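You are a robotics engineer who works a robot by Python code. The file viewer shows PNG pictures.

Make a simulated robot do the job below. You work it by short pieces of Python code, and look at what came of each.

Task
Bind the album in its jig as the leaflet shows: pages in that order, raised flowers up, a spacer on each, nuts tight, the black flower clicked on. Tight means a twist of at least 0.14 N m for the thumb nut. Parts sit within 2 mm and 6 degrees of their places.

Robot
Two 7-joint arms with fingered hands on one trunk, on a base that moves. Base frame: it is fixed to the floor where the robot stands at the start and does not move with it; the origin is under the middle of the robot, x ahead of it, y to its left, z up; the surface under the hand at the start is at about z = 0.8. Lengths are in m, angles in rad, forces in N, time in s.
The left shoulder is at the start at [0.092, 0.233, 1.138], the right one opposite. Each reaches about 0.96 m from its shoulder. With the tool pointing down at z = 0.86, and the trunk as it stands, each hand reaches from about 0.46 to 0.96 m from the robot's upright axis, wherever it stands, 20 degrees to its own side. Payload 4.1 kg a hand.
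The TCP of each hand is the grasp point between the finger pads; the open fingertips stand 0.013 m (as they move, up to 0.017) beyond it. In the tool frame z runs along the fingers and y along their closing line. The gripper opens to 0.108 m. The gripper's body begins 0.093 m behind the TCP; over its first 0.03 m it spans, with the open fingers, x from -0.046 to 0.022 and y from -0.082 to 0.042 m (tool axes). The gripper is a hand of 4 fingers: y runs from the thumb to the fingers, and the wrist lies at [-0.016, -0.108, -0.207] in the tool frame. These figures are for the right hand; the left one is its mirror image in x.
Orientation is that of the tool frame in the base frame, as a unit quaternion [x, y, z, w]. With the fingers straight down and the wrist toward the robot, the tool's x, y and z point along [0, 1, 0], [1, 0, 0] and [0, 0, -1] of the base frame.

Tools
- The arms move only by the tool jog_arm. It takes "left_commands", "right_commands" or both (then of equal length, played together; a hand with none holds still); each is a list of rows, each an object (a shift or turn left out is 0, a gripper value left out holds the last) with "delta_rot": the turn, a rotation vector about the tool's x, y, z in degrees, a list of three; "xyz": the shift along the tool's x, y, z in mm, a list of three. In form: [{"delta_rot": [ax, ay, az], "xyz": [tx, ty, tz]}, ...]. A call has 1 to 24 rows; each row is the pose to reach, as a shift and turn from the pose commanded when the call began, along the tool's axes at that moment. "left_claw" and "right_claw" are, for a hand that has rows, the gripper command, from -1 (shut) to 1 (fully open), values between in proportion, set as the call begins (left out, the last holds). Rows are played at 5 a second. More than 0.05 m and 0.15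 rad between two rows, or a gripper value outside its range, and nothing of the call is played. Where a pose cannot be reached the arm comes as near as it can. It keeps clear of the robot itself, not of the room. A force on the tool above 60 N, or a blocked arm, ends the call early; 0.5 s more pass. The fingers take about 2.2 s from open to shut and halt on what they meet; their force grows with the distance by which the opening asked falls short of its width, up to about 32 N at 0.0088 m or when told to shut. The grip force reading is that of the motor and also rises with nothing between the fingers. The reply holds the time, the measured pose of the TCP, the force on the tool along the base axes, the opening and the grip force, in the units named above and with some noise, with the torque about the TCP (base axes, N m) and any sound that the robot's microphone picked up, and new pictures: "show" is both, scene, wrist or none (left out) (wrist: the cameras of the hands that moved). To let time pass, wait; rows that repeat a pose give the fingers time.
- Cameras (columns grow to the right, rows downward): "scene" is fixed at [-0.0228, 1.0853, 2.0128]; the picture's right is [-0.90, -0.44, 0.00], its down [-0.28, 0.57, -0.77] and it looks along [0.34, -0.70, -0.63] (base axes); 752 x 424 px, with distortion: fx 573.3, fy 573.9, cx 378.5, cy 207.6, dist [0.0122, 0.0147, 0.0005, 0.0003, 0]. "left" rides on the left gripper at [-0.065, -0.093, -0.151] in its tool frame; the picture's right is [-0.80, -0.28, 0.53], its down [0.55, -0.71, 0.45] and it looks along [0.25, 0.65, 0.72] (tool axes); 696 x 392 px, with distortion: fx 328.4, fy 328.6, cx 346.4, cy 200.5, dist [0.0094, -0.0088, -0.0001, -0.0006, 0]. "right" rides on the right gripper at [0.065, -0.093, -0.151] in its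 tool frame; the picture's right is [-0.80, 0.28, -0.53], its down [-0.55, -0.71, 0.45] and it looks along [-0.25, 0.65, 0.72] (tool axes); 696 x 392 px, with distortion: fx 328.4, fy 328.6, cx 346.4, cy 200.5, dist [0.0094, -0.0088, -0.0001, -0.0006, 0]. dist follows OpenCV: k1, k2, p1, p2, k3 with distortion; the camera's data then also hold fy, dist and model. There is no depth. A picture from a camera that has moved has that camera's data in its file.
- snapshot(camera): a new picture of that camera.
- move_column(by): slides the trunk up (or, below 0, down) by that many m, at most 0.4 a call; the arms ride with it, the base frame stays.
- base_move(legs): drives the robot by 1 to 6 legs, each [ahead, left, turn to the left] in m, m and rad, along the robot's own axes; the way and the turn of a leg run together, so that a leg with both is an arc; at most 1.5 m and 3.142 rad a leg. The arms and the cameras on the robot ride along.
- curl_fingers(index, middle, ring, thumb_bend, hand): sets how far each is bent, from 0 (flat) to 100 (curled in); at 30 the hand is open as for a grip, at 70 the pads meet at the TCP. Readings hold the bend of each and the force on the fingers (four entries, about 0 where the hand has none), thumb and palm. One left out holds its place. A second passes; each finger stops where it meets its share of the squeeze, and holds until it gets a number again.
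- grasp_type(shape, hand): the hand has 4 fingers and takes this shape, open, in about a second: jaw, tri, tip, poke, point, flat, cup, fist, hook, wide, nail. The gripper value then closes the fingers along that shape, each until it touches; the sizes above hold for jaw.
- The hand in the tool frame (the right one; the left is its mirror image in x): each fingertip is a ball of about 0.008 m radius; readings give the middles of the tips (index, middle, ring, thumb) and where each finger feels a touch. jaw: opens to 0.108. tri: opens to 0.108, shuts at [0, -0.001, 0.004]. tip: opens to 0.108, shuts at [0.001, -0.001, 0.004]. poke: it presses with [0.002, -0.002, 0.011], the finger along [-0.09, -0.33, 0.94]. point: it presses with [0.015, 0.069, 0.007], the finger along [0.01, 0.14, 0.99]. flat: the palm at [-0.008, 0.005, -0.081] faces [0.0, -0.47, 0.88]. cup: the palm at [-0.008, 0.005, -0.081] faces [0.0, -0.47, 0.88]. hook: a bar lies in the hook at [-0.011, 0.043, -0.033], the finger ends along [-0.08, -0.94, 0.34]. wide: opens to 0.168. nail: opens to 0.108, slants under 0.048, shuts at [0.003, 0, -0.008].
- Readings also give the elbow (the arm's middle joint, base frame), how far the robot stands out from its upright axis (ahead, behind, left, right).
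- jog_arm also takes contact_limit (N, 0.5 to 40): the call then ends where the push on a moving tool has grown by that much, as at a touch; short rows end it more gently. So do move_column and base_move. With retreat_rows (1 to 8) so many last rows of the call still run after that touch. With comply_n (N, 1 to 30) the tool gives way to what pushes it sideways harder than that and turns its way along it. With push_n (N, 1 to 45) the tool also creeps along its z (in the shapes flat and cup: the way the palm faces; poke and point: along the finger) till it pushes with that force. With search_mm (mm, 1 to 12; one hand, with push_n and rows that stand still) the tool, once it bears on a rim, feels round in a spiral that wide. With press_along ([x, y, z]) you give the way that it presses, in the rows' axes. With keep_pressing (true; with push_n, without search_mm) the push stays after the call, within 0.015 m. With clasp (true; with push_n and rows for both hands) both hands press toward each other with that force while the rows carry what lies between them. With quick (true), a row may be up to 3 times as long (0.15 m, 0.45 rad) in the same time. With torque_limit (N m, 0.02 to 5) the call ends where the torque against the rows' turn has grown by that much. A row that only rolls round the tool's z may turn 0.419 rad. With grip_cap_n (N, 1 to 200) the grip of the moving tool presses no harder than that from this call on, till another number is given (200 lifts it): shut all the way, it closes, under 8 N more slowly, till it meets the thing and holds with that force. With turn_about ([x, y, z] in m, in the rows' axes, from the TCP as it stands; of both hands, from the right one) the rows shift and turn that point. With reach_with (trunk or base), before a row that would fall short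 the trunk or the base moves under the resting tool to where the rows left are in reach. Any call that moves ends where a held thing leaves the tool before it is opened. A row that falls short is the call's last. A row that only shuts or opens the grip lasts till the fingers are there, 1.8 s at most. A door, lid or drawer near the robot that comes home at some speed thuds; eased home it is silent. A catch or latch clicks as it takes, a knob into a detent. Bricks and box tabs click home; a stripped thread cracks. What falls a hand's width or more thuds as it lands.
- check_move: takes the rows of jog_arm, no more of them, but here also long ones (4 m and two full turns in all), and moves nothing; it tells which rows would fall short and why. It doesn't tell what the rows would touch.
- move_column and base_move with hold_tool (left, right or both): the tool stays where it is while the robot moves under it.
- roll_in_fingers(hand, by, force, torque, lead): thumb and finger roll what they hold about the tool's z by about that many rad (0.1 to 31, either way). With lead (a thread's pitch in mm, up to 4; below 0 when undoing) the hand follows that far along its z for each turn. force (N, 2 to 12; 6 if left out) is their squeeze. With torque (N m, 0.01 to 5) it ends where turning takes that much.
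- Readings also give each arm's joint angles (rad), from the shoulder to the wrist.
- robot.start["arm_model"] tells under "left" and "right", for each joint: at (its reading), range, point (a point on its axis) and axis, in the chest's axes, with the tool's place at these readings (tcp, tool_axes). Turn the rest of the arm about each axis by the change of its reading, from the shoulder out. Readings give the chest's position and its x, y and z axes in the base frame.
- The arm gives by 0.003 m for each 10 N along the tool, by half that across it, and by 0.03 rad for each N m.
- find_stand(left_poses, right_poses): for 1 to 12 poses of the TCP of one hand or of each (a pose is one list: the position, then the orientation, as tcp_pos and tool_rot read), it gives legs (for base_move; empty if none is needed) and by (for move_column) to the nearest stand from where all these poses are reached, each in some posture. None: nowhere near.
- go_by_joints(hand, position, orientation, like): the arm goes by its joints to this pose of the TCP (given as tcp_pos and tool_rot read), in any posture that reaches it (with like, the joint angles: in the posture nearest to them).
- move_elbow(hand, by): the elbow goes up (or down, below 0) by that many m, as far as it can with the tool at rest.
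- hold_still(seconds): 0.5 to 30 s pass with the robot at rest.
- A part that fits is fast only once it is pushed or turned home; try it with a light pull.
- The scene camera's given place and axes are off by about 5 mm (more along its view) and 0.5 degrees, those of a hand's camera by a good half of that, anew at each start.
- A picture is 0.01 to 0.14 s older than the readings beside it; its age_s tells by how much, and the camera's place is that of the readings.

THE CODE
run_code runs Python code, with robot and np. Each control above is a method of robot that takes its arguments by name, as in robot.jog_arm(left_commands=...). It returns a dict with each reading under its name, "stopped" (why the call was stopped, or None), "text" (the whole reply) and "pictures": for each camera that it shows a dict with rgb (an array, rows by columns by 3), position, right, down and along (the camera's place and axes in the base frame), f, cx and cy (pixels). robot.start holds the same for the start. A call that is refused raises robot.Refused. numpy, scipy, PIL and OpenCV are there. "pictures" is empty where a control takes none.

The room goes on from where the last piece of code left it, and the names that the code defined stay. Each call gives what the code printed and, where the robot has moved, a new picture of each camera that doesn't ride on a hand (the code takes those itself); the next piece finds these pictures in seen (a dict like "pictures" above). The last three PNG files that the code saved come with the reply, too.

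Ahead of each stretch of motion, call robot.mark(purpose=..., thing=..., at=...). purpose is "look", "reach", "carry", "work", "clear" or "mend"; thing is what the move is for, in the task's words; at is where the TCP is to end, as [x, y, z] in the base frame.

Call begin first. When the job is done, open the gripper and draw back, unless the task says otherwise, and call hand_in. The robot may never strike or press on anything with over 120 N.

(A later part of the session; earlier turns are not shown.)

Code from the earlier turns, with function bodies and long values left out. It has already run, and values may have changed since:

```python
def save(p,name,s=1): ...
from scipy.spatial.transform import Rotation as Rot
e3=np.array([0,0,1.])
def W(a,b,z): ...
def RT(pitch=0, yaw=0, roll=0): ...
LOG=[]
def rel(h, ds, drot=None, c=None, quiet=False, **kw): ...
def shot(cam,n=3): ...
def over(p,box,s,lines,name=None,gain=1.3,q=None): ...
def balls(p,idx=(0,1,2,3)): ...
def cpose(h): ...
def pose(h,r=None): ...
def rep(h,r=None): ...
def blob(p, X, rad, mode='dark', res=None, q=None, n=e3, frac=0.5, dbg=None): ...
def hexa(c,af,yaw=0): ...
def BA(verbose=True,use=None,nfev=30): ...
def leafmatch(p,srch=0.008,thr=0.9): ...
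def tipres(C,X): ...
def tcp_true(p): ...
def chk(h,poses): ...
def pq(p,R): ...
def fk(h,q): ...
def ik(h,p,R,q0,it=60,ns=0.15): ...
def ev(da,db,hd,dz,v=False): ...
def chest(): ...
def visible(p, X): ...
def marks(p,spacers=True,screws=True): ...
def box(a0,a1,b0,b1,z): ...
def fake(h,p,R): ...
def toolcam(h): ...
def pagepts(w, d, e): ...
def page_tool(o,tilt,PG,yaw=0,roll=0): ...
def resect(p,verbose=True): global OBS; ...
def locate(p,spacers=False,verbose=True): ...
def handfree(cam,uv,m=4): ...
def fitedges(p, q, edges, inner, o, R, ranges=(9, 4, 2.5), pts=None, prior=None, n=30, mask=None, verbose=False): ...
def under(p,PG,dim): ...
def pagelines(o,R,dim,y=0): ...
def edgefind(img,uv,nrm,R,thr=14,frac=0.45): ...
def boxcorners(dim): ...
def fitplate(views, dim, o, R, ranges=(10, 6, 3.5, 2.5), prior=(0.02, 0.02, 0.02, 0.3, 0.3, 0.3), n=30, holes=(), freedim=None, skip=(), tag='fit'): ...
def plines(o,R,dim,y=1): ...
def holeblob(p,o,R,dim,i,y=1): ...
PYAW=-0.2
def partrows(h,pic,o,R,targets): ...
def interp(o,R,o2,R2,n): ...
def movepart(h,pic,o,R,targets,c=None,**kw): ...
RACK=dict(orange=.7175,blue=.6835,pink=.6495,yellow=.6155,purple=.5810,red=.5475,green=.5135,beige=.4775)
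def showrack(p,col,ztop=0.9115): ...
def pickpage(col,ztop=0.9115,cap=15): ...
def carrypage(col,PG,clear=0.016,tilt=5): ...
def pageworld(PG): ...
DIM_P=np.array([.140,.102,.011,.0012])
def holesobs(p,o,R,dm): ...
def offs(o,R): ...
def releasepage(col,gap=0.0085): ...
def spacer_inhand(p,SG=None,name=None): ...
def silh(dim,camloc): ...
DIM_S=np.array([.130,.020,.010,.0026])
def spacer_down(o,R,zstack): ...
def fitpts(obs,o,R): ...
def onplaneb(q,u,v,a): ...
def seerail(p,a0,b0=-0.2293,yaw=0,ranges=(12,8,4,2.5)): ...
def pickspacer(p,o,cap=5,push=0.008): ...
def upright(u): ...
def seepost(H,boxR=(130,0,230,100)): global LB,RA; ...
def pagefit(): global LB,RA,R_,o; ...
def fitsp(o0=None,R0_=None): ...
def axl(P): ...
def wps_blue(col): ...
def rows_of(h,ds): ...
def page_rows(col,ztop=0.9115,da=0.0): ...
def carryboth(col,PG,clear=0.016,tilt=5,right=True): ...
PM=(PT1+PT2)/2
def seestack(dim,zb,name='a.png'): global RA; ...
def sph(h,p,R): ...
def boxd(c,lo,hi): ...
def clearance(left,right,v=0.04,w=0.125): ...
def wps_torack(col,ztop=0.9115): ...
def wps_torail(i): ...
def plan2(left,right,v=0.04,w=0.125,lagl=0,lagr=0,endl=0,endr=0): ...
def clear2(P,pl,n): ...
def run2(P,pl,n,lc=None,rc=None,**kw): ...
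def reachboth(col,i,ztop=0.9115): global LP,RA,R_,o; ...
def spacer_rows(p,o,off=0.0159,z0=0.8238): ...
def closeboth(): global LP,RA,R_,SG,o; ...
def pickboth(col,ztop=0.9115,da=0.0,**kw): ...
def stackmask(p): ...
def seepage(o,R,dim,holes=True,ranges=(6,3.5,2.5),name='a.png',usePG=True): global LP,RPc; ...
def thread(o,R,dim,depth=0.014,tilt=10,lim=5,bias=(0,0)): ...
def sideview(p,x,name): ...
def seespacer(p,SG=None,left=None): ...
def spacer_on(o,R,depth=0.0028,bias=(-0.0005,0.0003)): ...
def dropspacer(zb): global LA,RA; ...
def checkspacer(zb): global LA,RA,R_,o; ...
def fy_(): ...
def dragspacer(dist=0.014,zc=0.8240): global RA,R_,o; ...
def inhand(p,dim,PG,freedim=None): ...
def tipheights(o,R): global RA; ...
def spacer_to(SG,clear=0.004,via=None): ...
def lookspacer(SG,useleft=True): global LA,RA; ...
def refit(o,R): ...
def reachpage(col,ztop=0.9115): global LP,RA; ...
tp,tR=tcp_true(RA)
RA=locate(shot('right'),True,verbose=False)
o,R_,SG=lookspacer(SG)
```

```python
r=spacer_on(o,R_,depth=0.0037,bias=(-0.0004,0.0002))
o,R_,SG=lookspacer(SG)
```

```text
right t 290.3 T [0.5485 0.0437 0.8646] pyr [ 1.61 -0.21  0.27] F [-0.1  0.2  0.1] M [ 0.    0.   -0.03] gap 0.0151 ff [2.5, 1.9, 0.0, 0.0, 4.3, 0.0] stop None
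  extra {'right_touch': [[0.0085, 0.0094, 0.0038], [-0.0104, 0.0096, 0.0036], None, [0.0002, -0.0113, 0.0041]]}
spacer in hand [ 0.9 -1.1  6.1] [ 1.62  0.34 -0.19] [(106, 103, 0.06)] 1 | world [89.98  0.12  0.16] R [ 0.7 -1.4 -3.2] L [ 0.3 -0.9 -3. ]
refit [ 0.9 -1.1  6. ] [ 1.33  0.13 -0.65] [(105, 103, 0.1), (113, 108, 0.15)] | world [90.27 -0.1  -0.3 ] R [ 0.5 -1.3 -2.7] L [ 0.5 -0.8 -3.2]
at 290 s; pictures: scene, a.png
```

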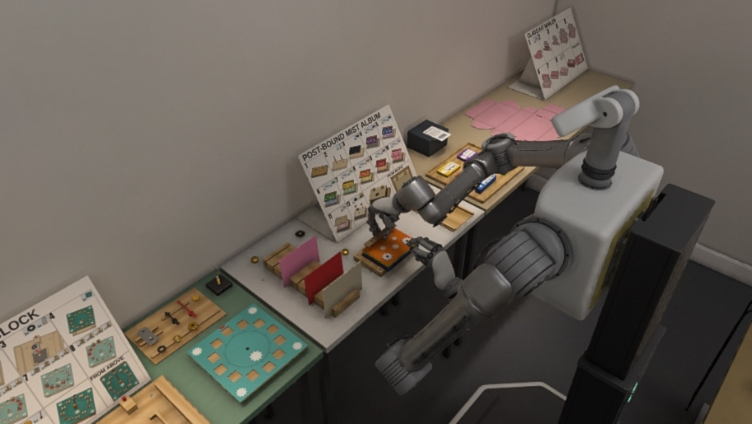

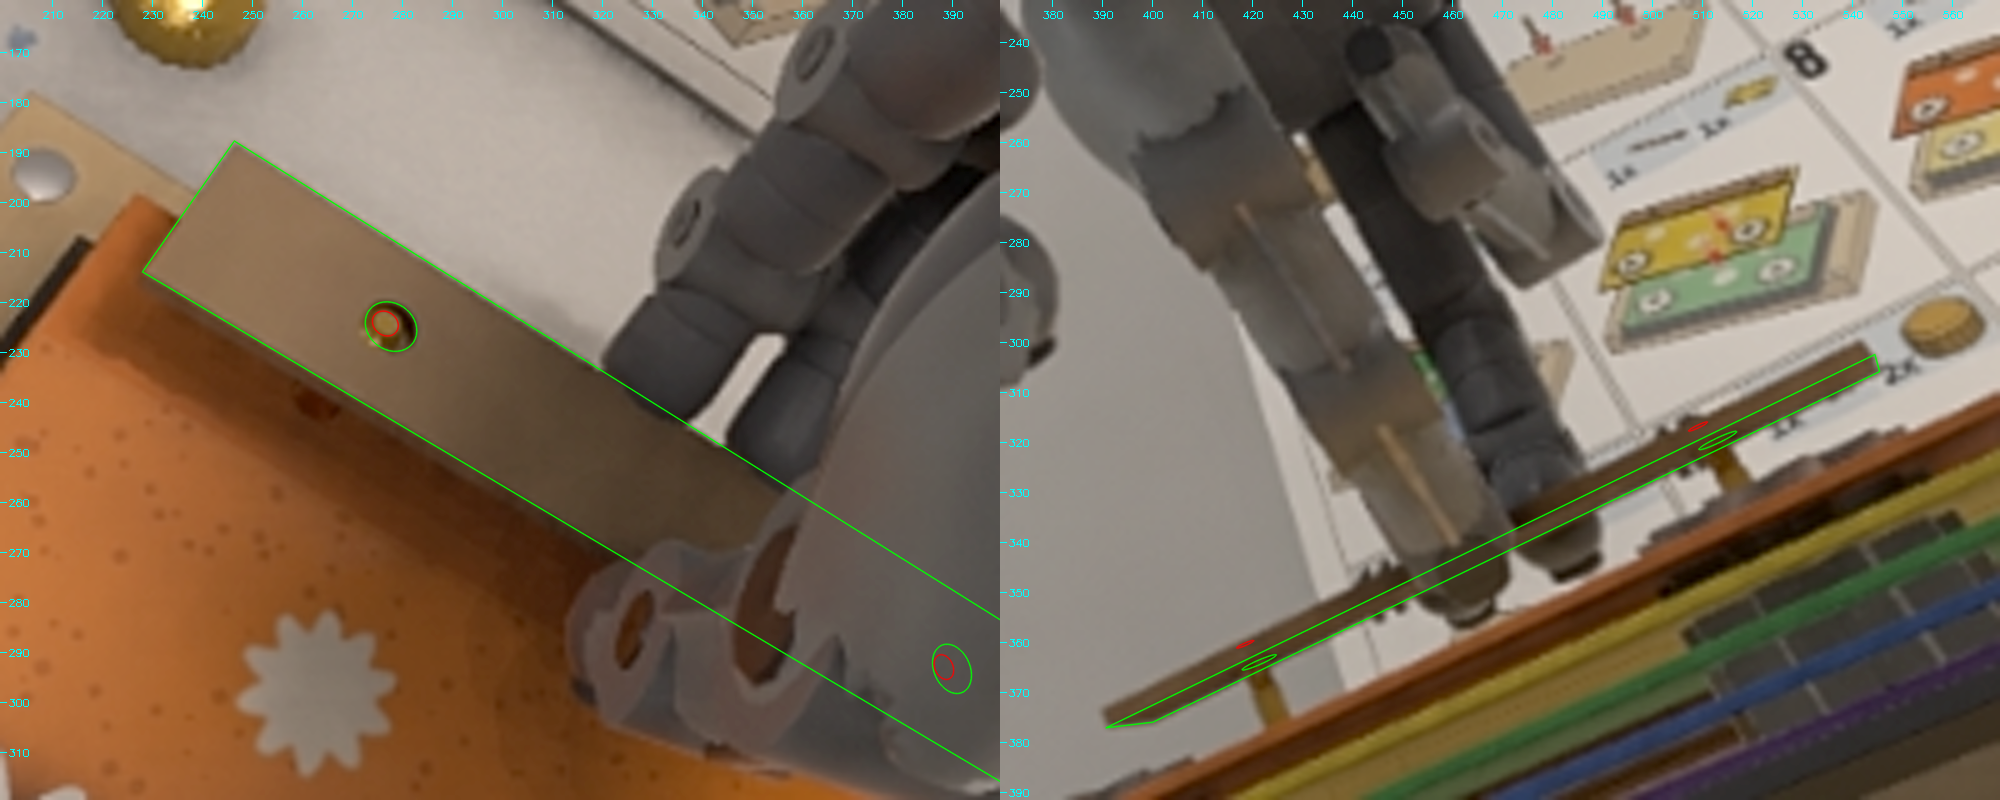

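```python
r=rel('right',[(-0.0006,0.0009,0)])
dropspacer(0.8419)
```

```text
right t 291.0 T [0.5472 0.045  0.8664] pyr [ 1.78 -0.14  0.34] F [-0.6 -0.3 -0.2] M [-0.01 -0.03 -0.01] gap 0.0154 ff [2.3, 1.9, 0.1, 0.1, 4.3, 0.0] stop None
  extra {'right_touch': [[0.0096, 0.0092, 0.0037], [-0.0103, 0.0092, 0.0035], None, [0.0008, -0.0111, 0.0036]]}
right t 292.4 T [0.5472 0.0449 0.8664] pyr [ 1.78 -0.14  0.35] F [ 0.2 -0.1 -0.2] M [0.   0.   0.01] gap 0.0234 ff [0.1, 0.0, 0.0, 0.0, 0.0, 0.0] stop None
at 292 s; pictures: scene, a.png
```

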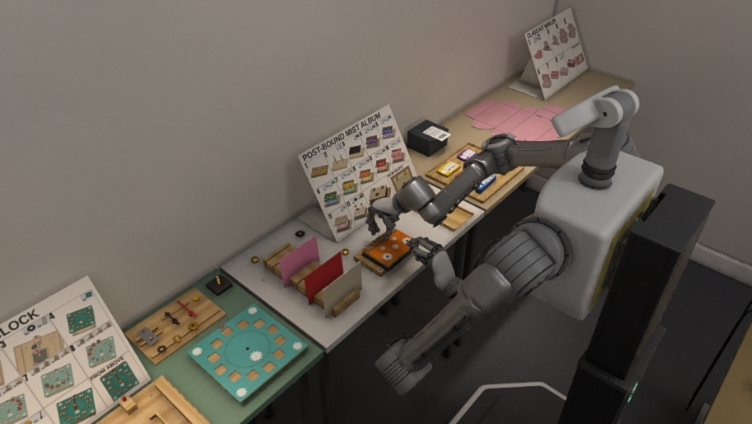

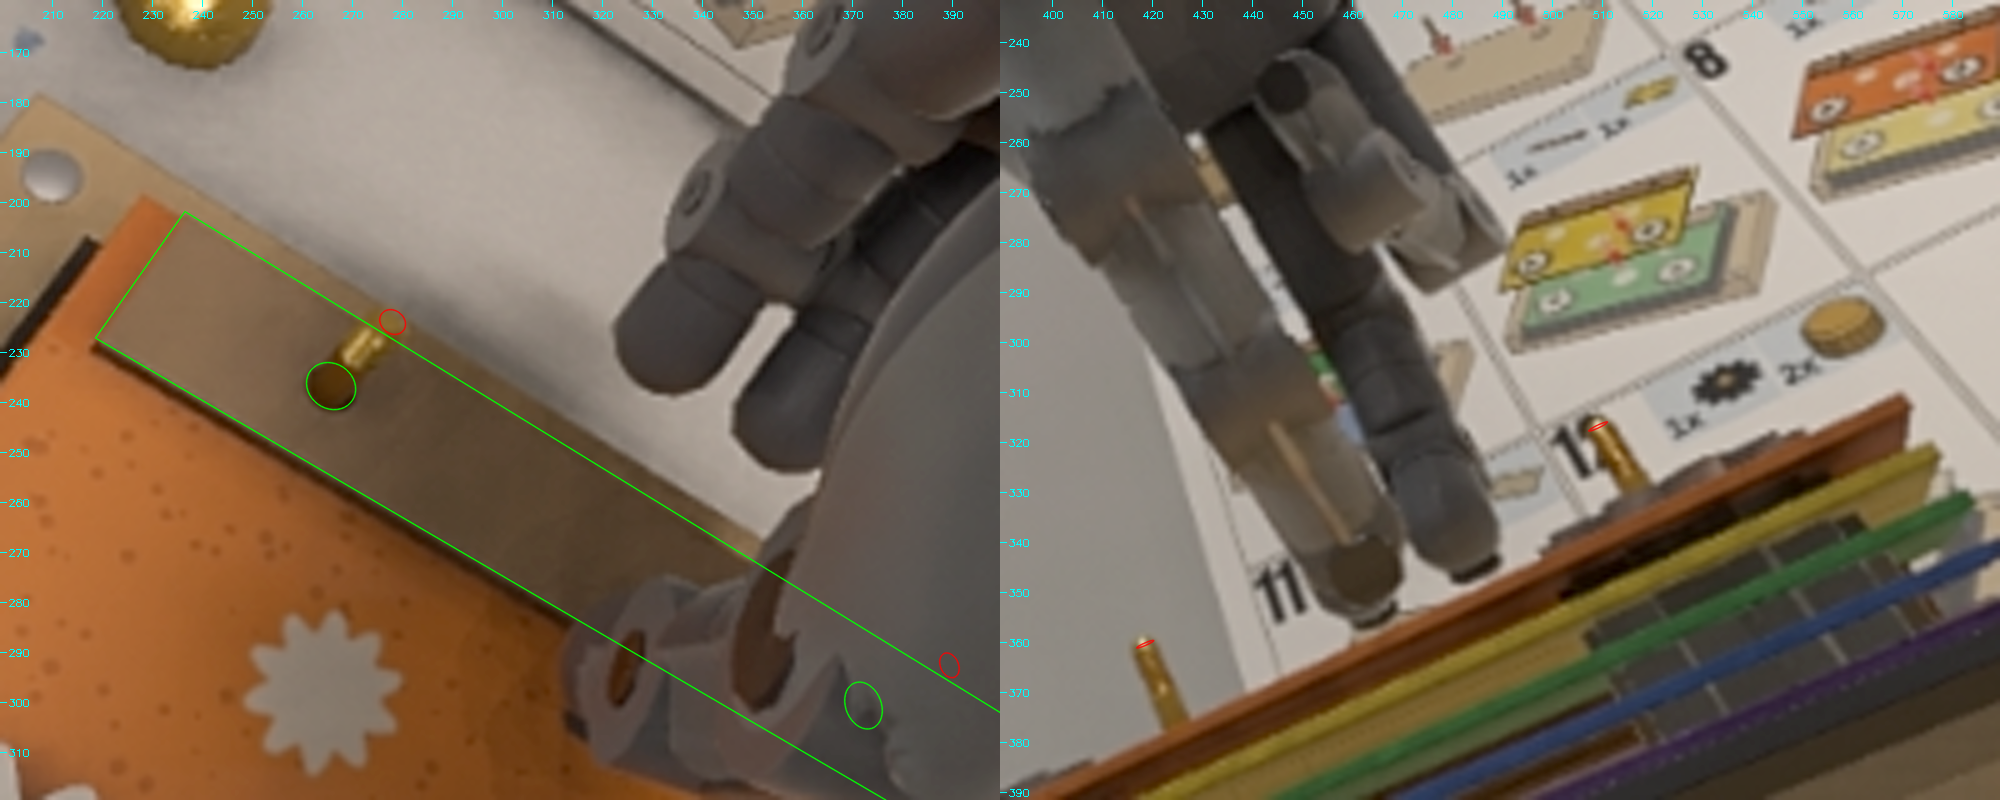

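```python
reachpage('red')
```

```text
[[ 52  58  42  36  61  97 118 124 132 145 161 178 195 211 218 221]
 [138 138 125 105  86  72  66  61  55  52  52  53  53  52  23   7]
 [  2  15  18  27  44  63  84  93  93  93  93  93  93  93  93  93]]
left t 296.6 T [0.5489 0.2827 0.9385] pyr [-1.06  0.29 -0.03] F [ 0.2 -0.9  0.4] M [-0.04 -0.01  0.  ] gap 0.0071 ff [0.0, 0.1, 0.0, 0.0, 0.0, 0.0] stop None
right t 296.6 T [ 0.547  -0.1097  0.8955] pyr [-0.02 14.71  0.08] F [-1.1 -0.5 -0.3] M [-0.01 -0.01 -0.01] gap 0.0234 ff [0.1, 0.0, 0.0, 0.1, 0.0, 0.0] stop None
resect right 27 rms 0.15 [1.  0.3 0.8] [-0.06  0.11 -0.04]
at 297 s; pictures: scene, a.png, b.png
```

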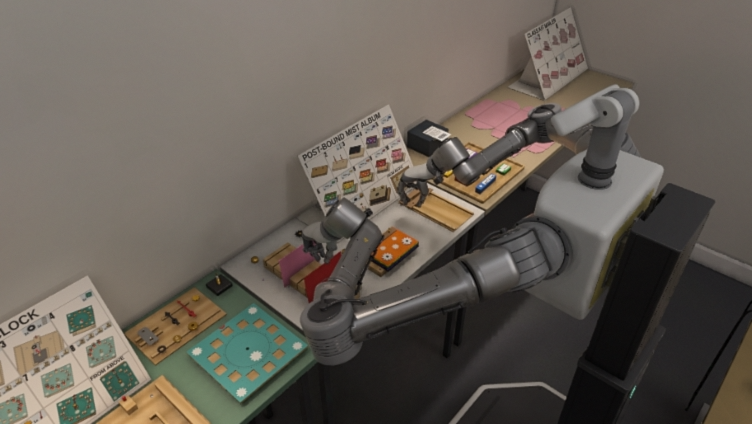

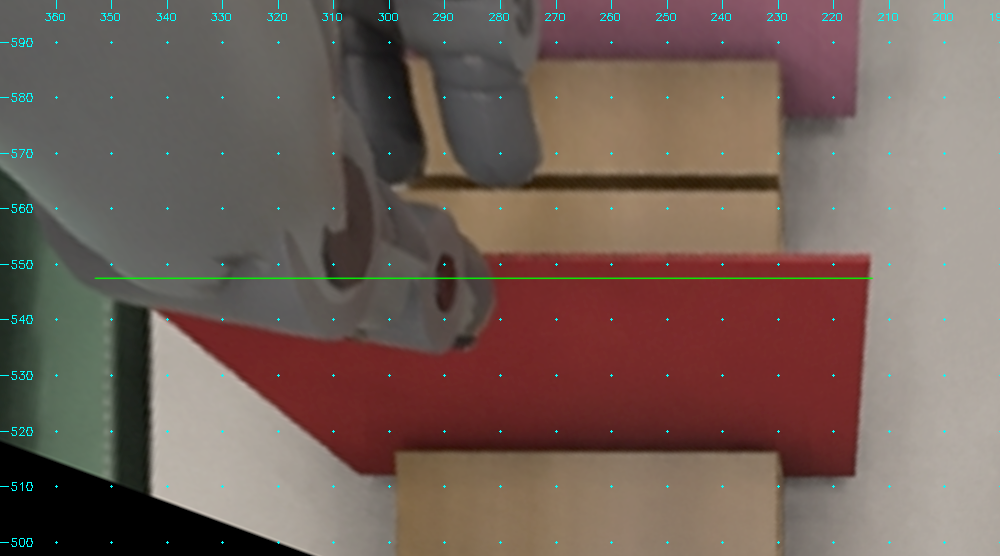

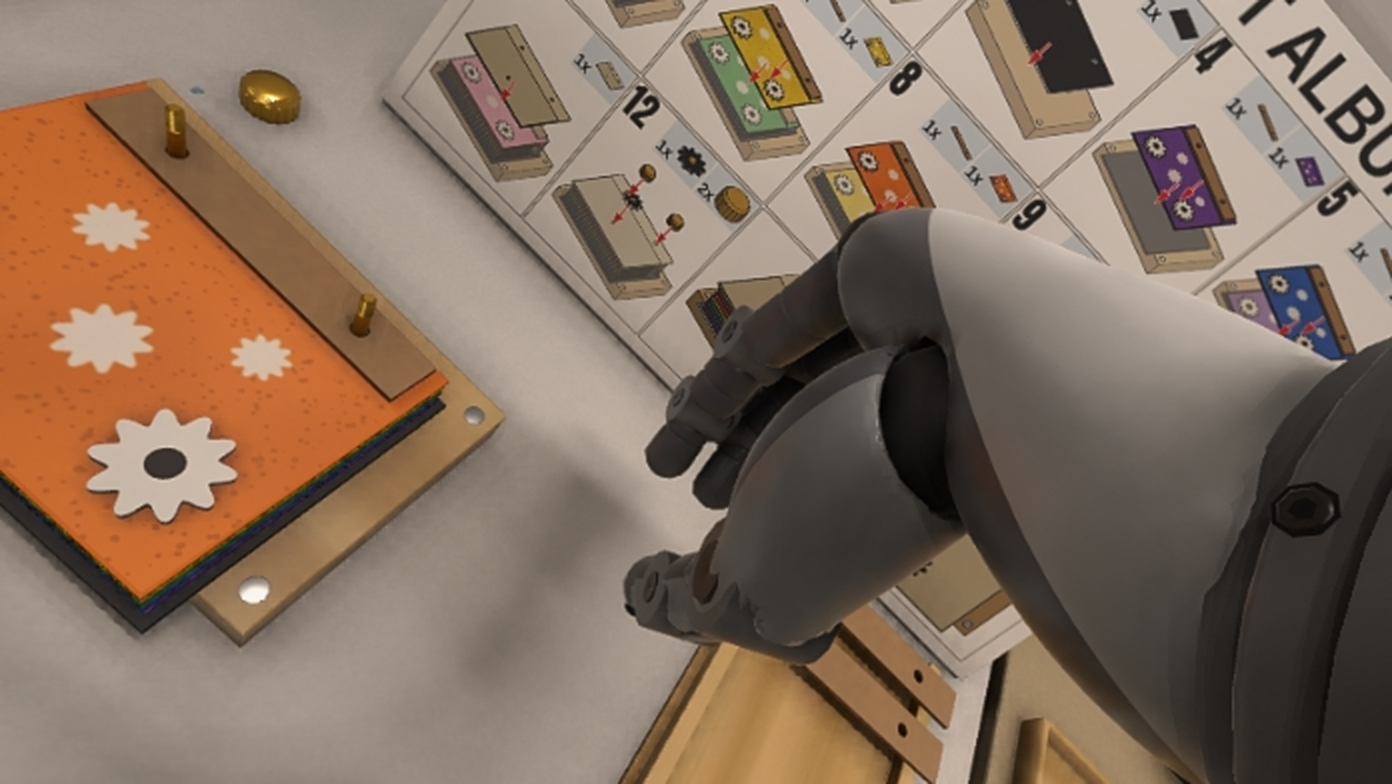

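```python
robot.mark(purpose='reach',thing='red page',at=list(W(0.5505,0.2828,0.906)))
r=rel('left',page_rows('red',0.9115,da=0.003),contact_limit=4)
if not r['stopped']:
    r=rel('left',[(0,0,0)]*4,c=-1)
LP=shot('left'); save(LP,'a.png',2)
```

```text
left t 298.3 T [0.5506 0.2819 0.9048] pyr [-1.02  0.25 -0.07] F [-0.7 -0.5 -0.2] M [-0.    0.04  0.01] gap 0.0071 ff [0.1, 0.0, 0.0, 0.0, 0.0, 0.1] stop None
left t 299.8 T [0.5508 0.282  0.9051] pyr [-0.97  0.29 -0.05] F [-0.   0.   0.2] M [-0.01 -0.    0.06] gap 0.0 ff [8.5, 6.0, 0.0, 0.1, 14.7, 0.0] stop None
  extra {'left_touch': [[-0.0116, 0.0006, 0.0038], [0.0075, 0.0012, 0.0025], None, [-0.0007, 0.0003, 0.0029]]}
at 300 s; pictures: scene, a.png
```

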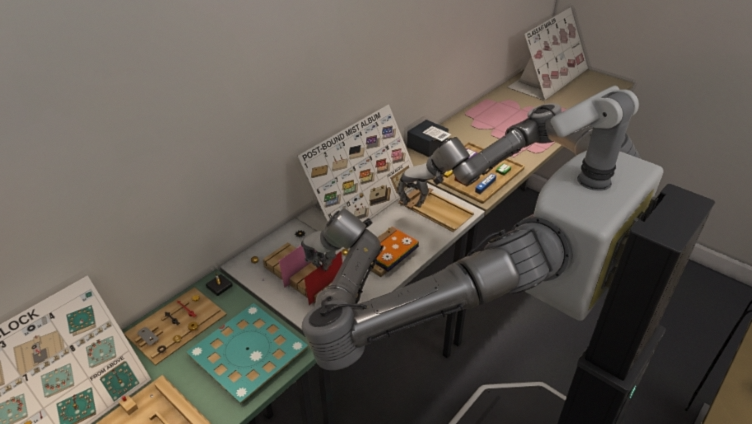

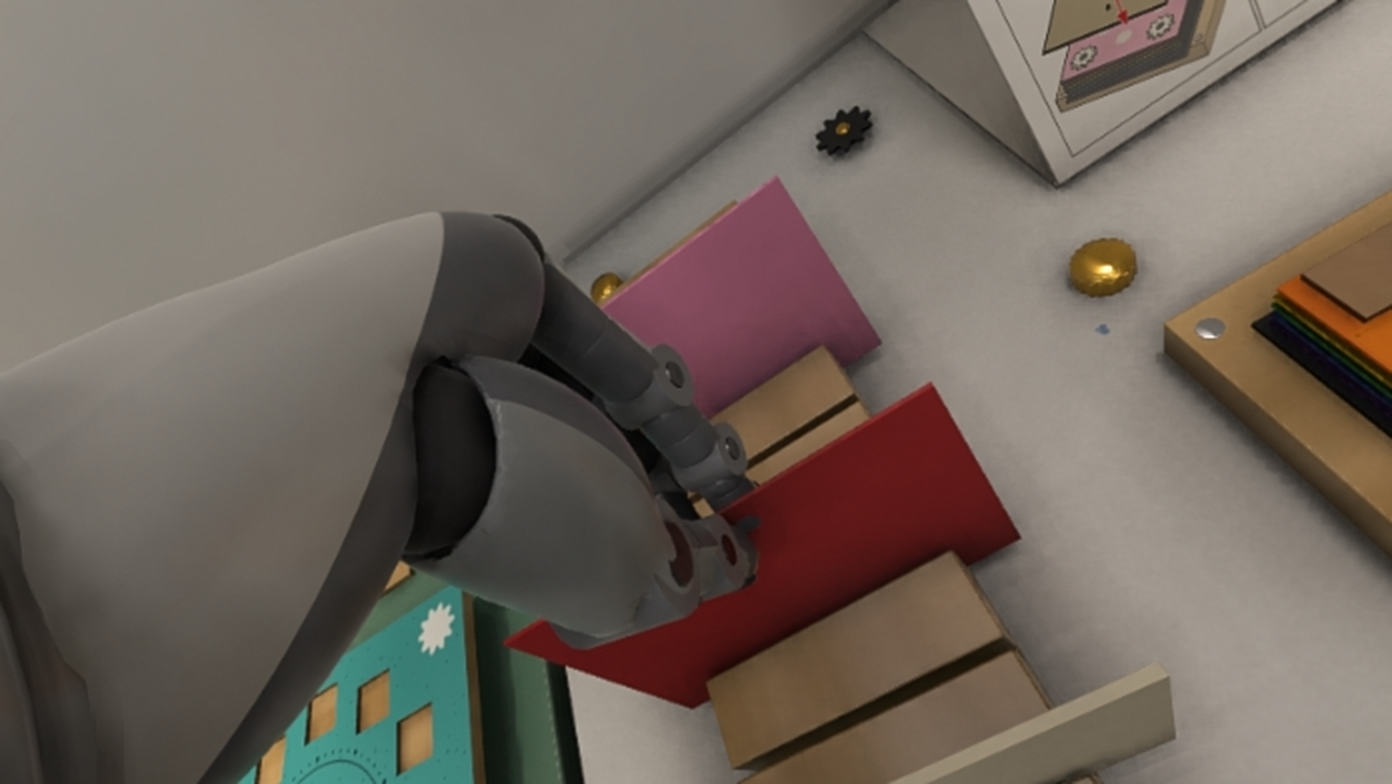

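```python
rep('left'); rep('right')
print([(l['t'],l.get('stopped')) for l in LOG[-4:]])
LP=shot('left'); save(LP,'a.png',2)
```

```text
left t 299.8 T [0.5508 0.282  0.9051] pyr [-0.97  0.29 -0.05] F [-0.   0.   0.2] M [-0.01 -0.    0.06] gap 0.0 ff [8.5, 6.0, 0.0, 0.1, 14.7, 0.0] stop None
  extra {'left_touch': [[-0.0116, 0.0006, 0.0038], [0.0075, 0.0012, 0.0025], None, [-0.0007, 0.0003, 0.0029]]}
right t 299.8 T [ 0.547  -0.1097  0.8955] pyr [-1.000e-02  1.471e+01  8.000e-02] F [ 0.2  0.2 -0.2] M [0.01 0.01 0.  ] gap 0.0234 ff [0.1, 0.0, 0.0, 0.0, 0.1, 0.1] stop None
  extra {'left_touch': [[-0.0116, 0.0006, 0.0038], [0.0075, 0.0012, 0.0025], None, [-0.0007, 0.0003, 0.0029]]}
[(292.4, None), (296.6, None), (298.3, None), (299.8, None)]
at 300 s; pictures: a.png
```

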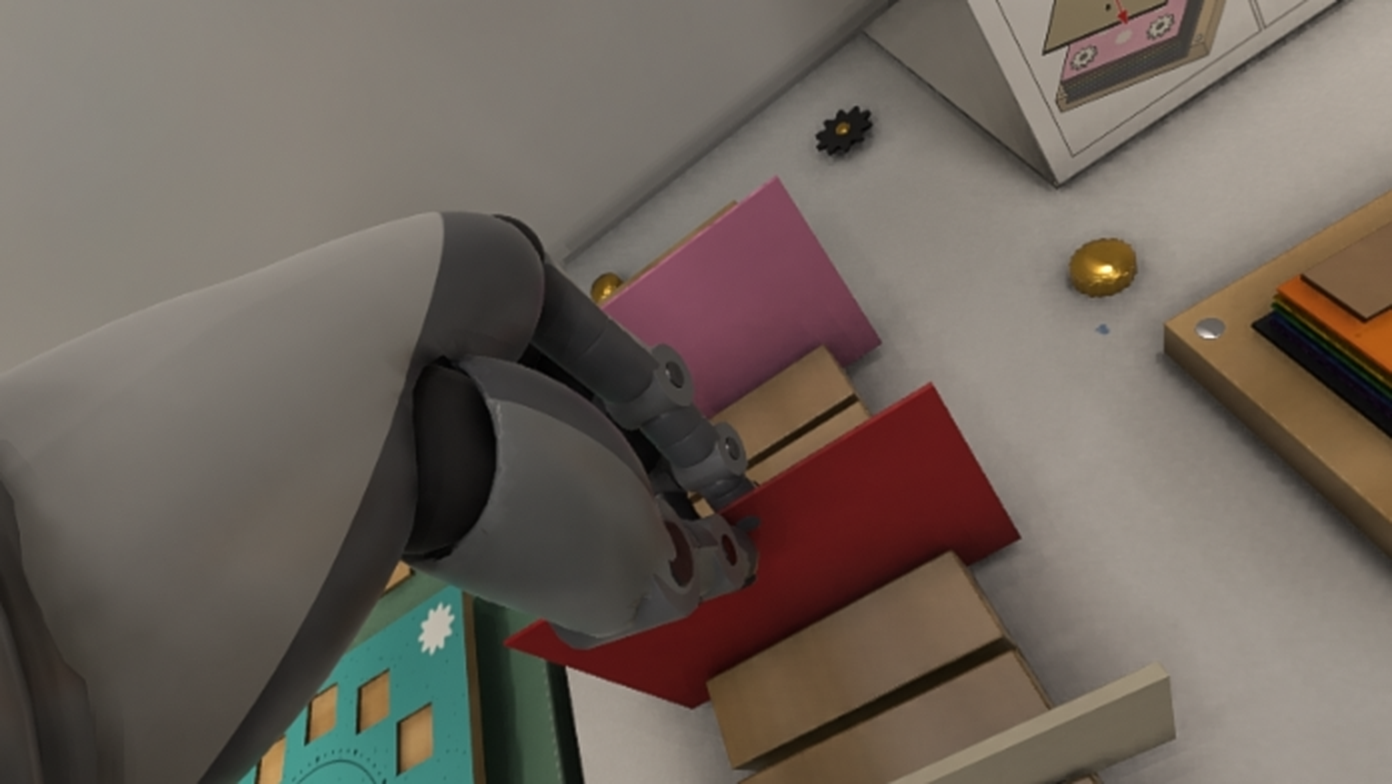

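```python
PG0=(np.array([-0.0005,-0.0125,0.0875]),Rot.from_rotvec(np.radians([7,-0.4,-0.5])).as_matrix())
RACK['red']=0.5495
r=carryboth('red',PG0,clear=0.016,tilt=6,right=None)
PG,_=inhand(shot('left'),DIM_P,PG0)
o,R_=seepage(None,None,DIM_P)
```

```text
left t 304.3 T [0.4584 0.0428 0.8868] pyr [90.72  0.19  0.51] F [-0.3  0.2  0.1] M [0.   0.   0.01] gap 0.0 ff [7.8, 6.2, 0.0, 0.1, 14.0, 0.0] stop None
  extra {'left_touch': [[-0.0097, 0.0015, 0.0038], [0.0093, 0.002, 0.0029], None, [-0.0027, 0.0009, 0.0031]]}
inhand [ 0.2 -9.1 84.7] [5.53 0.25 2.13] [(55, 50, 0.07)] [0.14   0.102  0.011  0.0012]
  by hand  [85.24  0.32  2.66] R [-6.5 -2.6 16.4] L [-7.2 -2.2 20.1]
  left cam [85.32  0.34  2.68] R [-6.6 -2.6 16.4] L [-7.3 -2.2 20.2] [(53, 51, 0.06)] 
  right cam [85.4   0.22  2.84] R [-6.3 -1.9 16. ] L [-6.8 -1.5 19.9] [(61, 57, 0.09)] 2
  both     [85.1   0.22  2.85] R [-6.5 -2.1 16.3] L [-7.  -1.7 20.3] [(61, 57, 0.13), (53, 29, 0.2)]
at 304 s; pictures: scene, a.png
```

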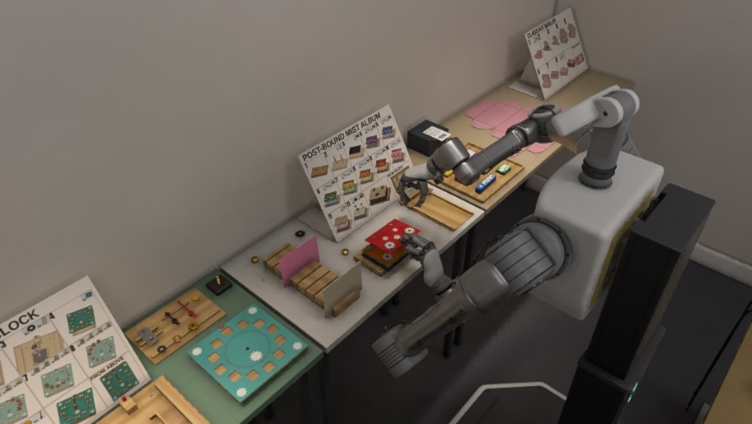

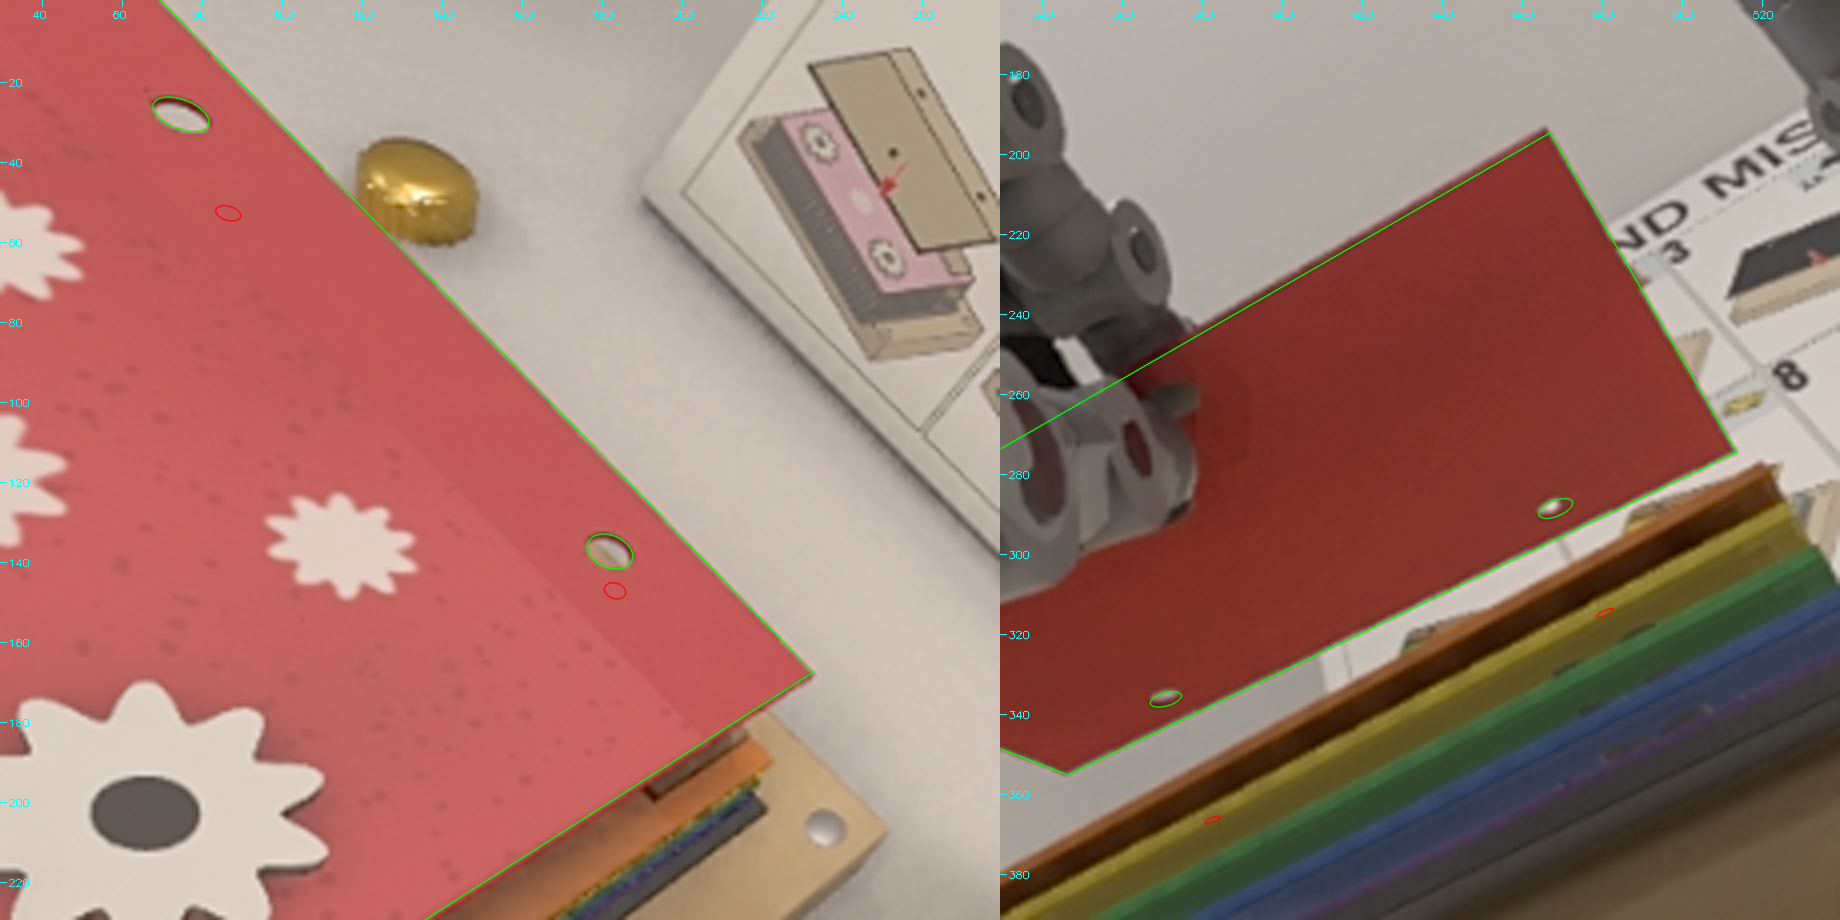

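```python
r=movepart('left',LP,o,R_,interp(o,R_,PM+W(-0.0012,0,0.0032),RT(80.5,PYAW),3))
o,R_=seepage(None,None,DIM_P)
```

```text
left t 305.4 T [0.4646 0.0488 0.8803] pyr [86.13 -0.28 -2.42] F [ 0.2 -0.7 -1.6] M [ 0.04  0.04 -0.01] gap 0.0 ff [7.8, 6.2, 0.0, 0.0, 14.2, 0.1] stop None
  extra {'left_touch': [[-0.0099, 0.0006, 0.0036], [0.0085, 0.0024, 0.003], None, [-0.0013, -0.0005, 0.0028]]}
  by hand  [80.65 -0.34 -0.32] R [-0.8  1.8  3.7] L [-0.5  2.3  3.2]
  left cam [80.73 -0.29 -0.33] R [-0.9  1.9  3.8] L [-0.7  2.4  3.3] [(40, 40, 0.07)] 
  right cam [ 8.009e+01 -3.300e-01  5.000e-02] R [-0.7  2.5  3.4] L [-0.4  3.   3.5] [(75, 70, 0.08)] 2
  both     [ 8.027e+01 -3.100e-01  4.000e-02] R [-0.6  2.6  3.3] L [-0.3  3.1  3.4] [(75, 70, 0.08), (40, 18, 0.76)]
at 305 s; pictures: scene, a.png
```

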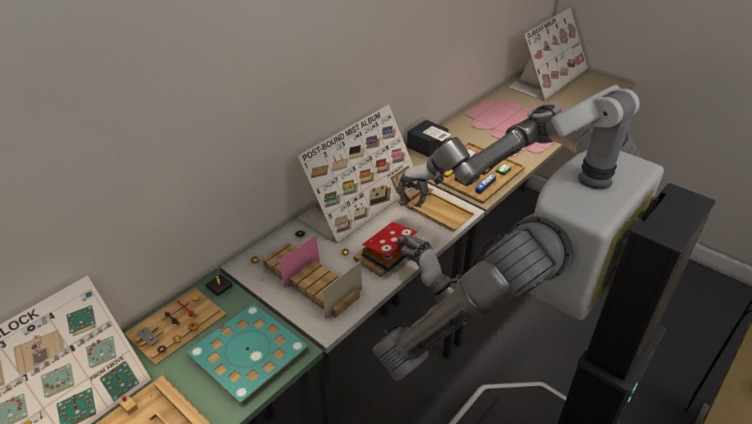

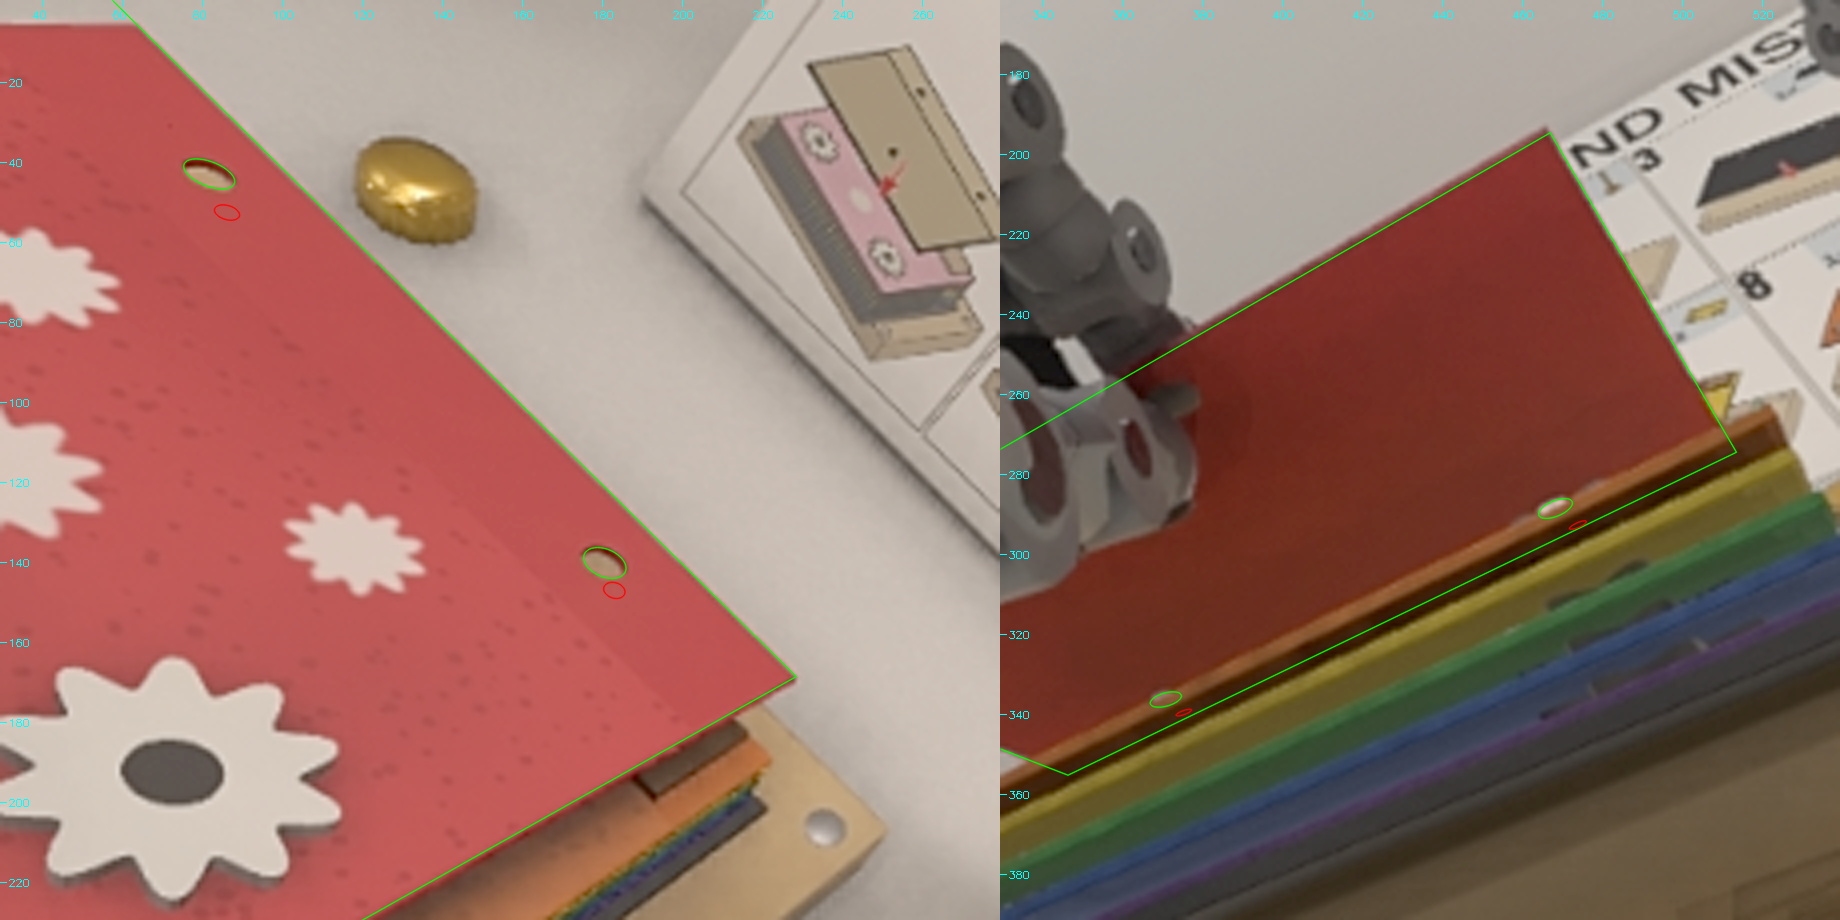

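```python
o,R_=thread(o,R_,DIM_P,0.012,15,bias=(-0.0003,-0.0002))
```

```text
left t 307.1 T [0.467  0.0468 0.8716] pyr [ 8.12e+01 -8.00e-02 -2.17e+00] F [-0.4 -0.5  0.4] M [ 0.02 -0.01 -0.06] gap 0.0 ff [8.4, 6.4, 0.0, 0.1, 14.7, 0.1] stop None
  extra {'left_touch': [[-0.0091, 0.0009, 0.004], [0.0097, 0.0012, 0.0037], None, [-0.0018, 0.0007, 0.0026]]}
  by hand  [75.72 -0.36 -0.18] R [  0.3   0.1 -11. ] L [  0.6   0.6 -11.2]
  left cam [ 7.949e+01  5.000e-02 -2.070e+00] R [ 1.4  0.8 -4.6] L [ 1.2  1.2 -7.5] [(36, 35, 0.06)] 
  right cam [ 7.877e+01  5.000e-02 -1.810e+00] R [ 1.5  1.3 -4.9] L [ 1.3  1.7 -7.4] [(77, 74, 0.06)] 0
  both     [ 7.902e+01  6.000e-02 -1.820e+00] R [ 1.7  1.4 -5.1] L [ 1.4  1.9 -7.7] [(77, 74, 0.08), (35, 17, 0.67)]
at 307 s; pictures: scene, a.png
```

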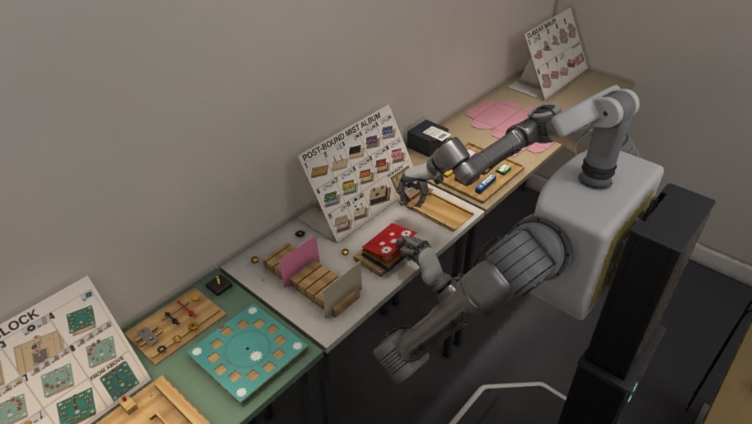

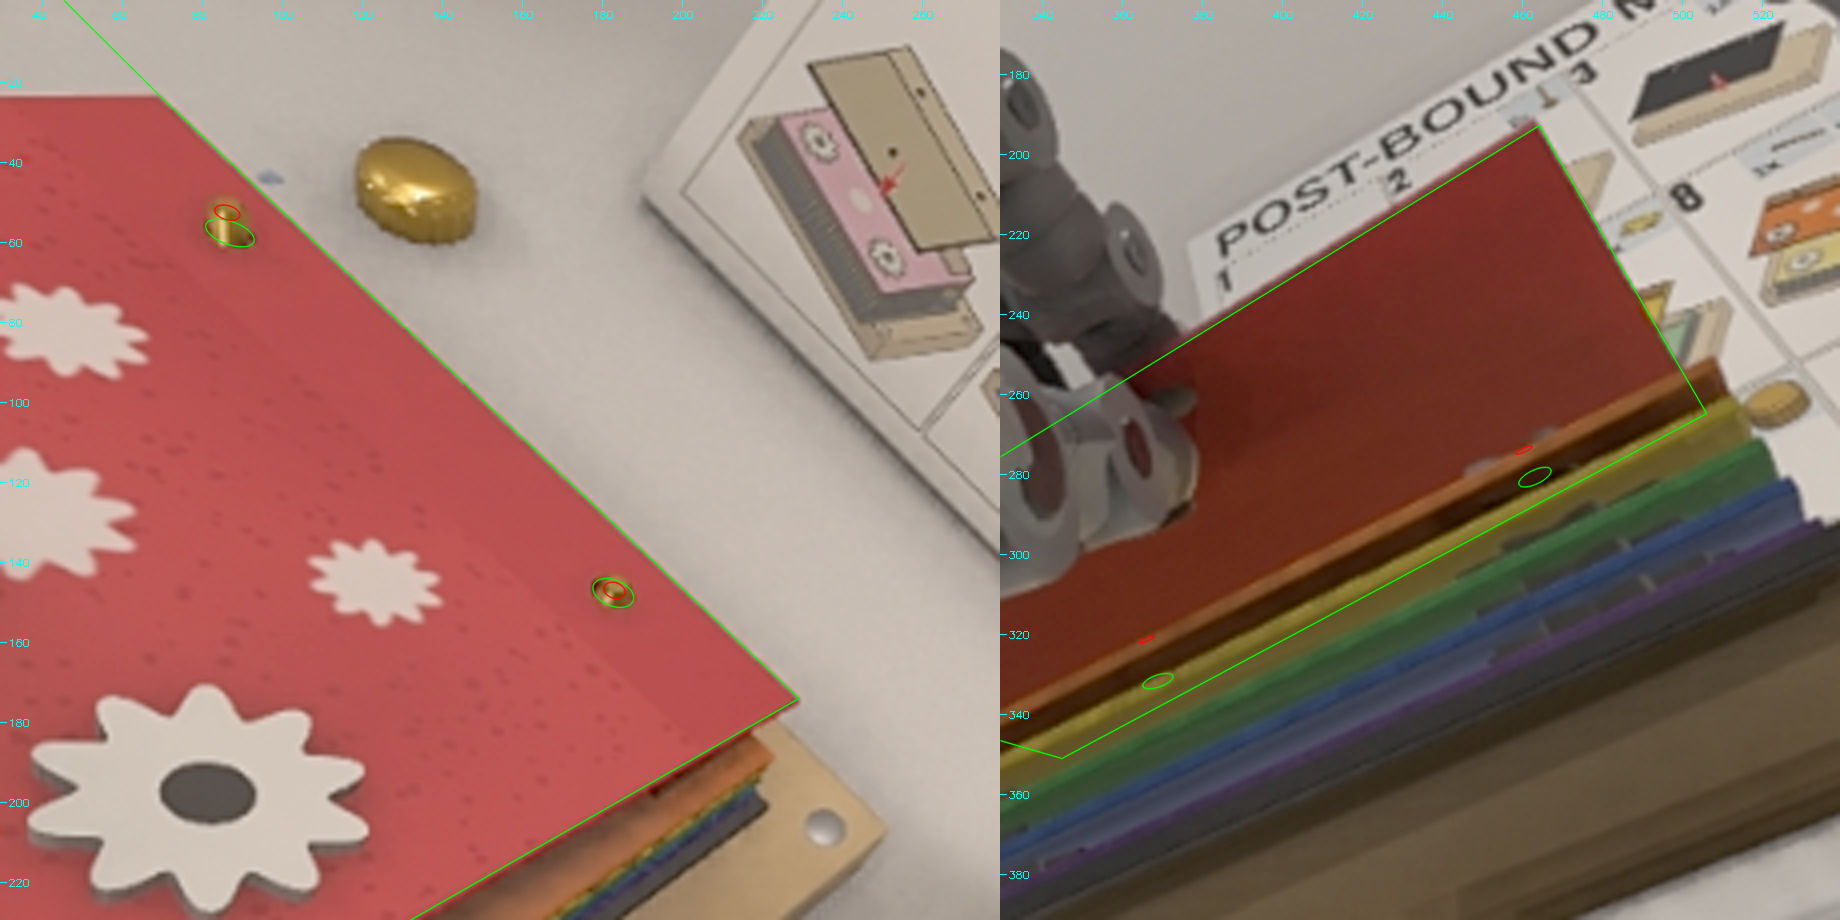

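```python
r=rel('left',[(-0.0012,-0.0011,0),(-0.0021,-0.0019,0)],contact_limit=4)
o,R_=seepage(o,R_,DIM_P,holes=False,ranges=(10,6,3.5,2.5))
```

```text
left t 307.9 T [0.4648 0.0439 0.8743] pyr [81.14 -0.13 -2.25] F [ 0.4 -0.7 -0.1] M [ 0.02 -0.03  0.  ] gap 0.0 ff [8.4, 5.9, 0.0, 0.1, 14.6, 0.0] stop None
  extra {'left_touch': [[-0.009, 0.0011, 0.0036], [0.0111, 0.0008, 0.0036], None, [-0.0008, 0.0001, 0.0032]]}
  by hand  [75.62 -0.34 -0.19] R [-1.8 -1.4 -9.6] L [-1.6 -0.9 -9.8]
  left cam [77.09  0.44 -2.81] R [-1.  -0.6 -5.9] L [-1.8 -0.2 -9.8] [(39, 35, 0.07)] 
  right cam [76.97  0.61 -2.56] R [-0.3  0.2 -6.5] L [ -1.4   0.6 -10.1] [(77, 74, 0.09)] 0
  both     [76.86  0.65 -2.7 ] R [-0.5 -0.  -6.1] L [-1.6  0.4 -9.8] [(77, 74, 0.11), (39, 31, 0.49)]
at 308 s; pictures: scene, a.png
```

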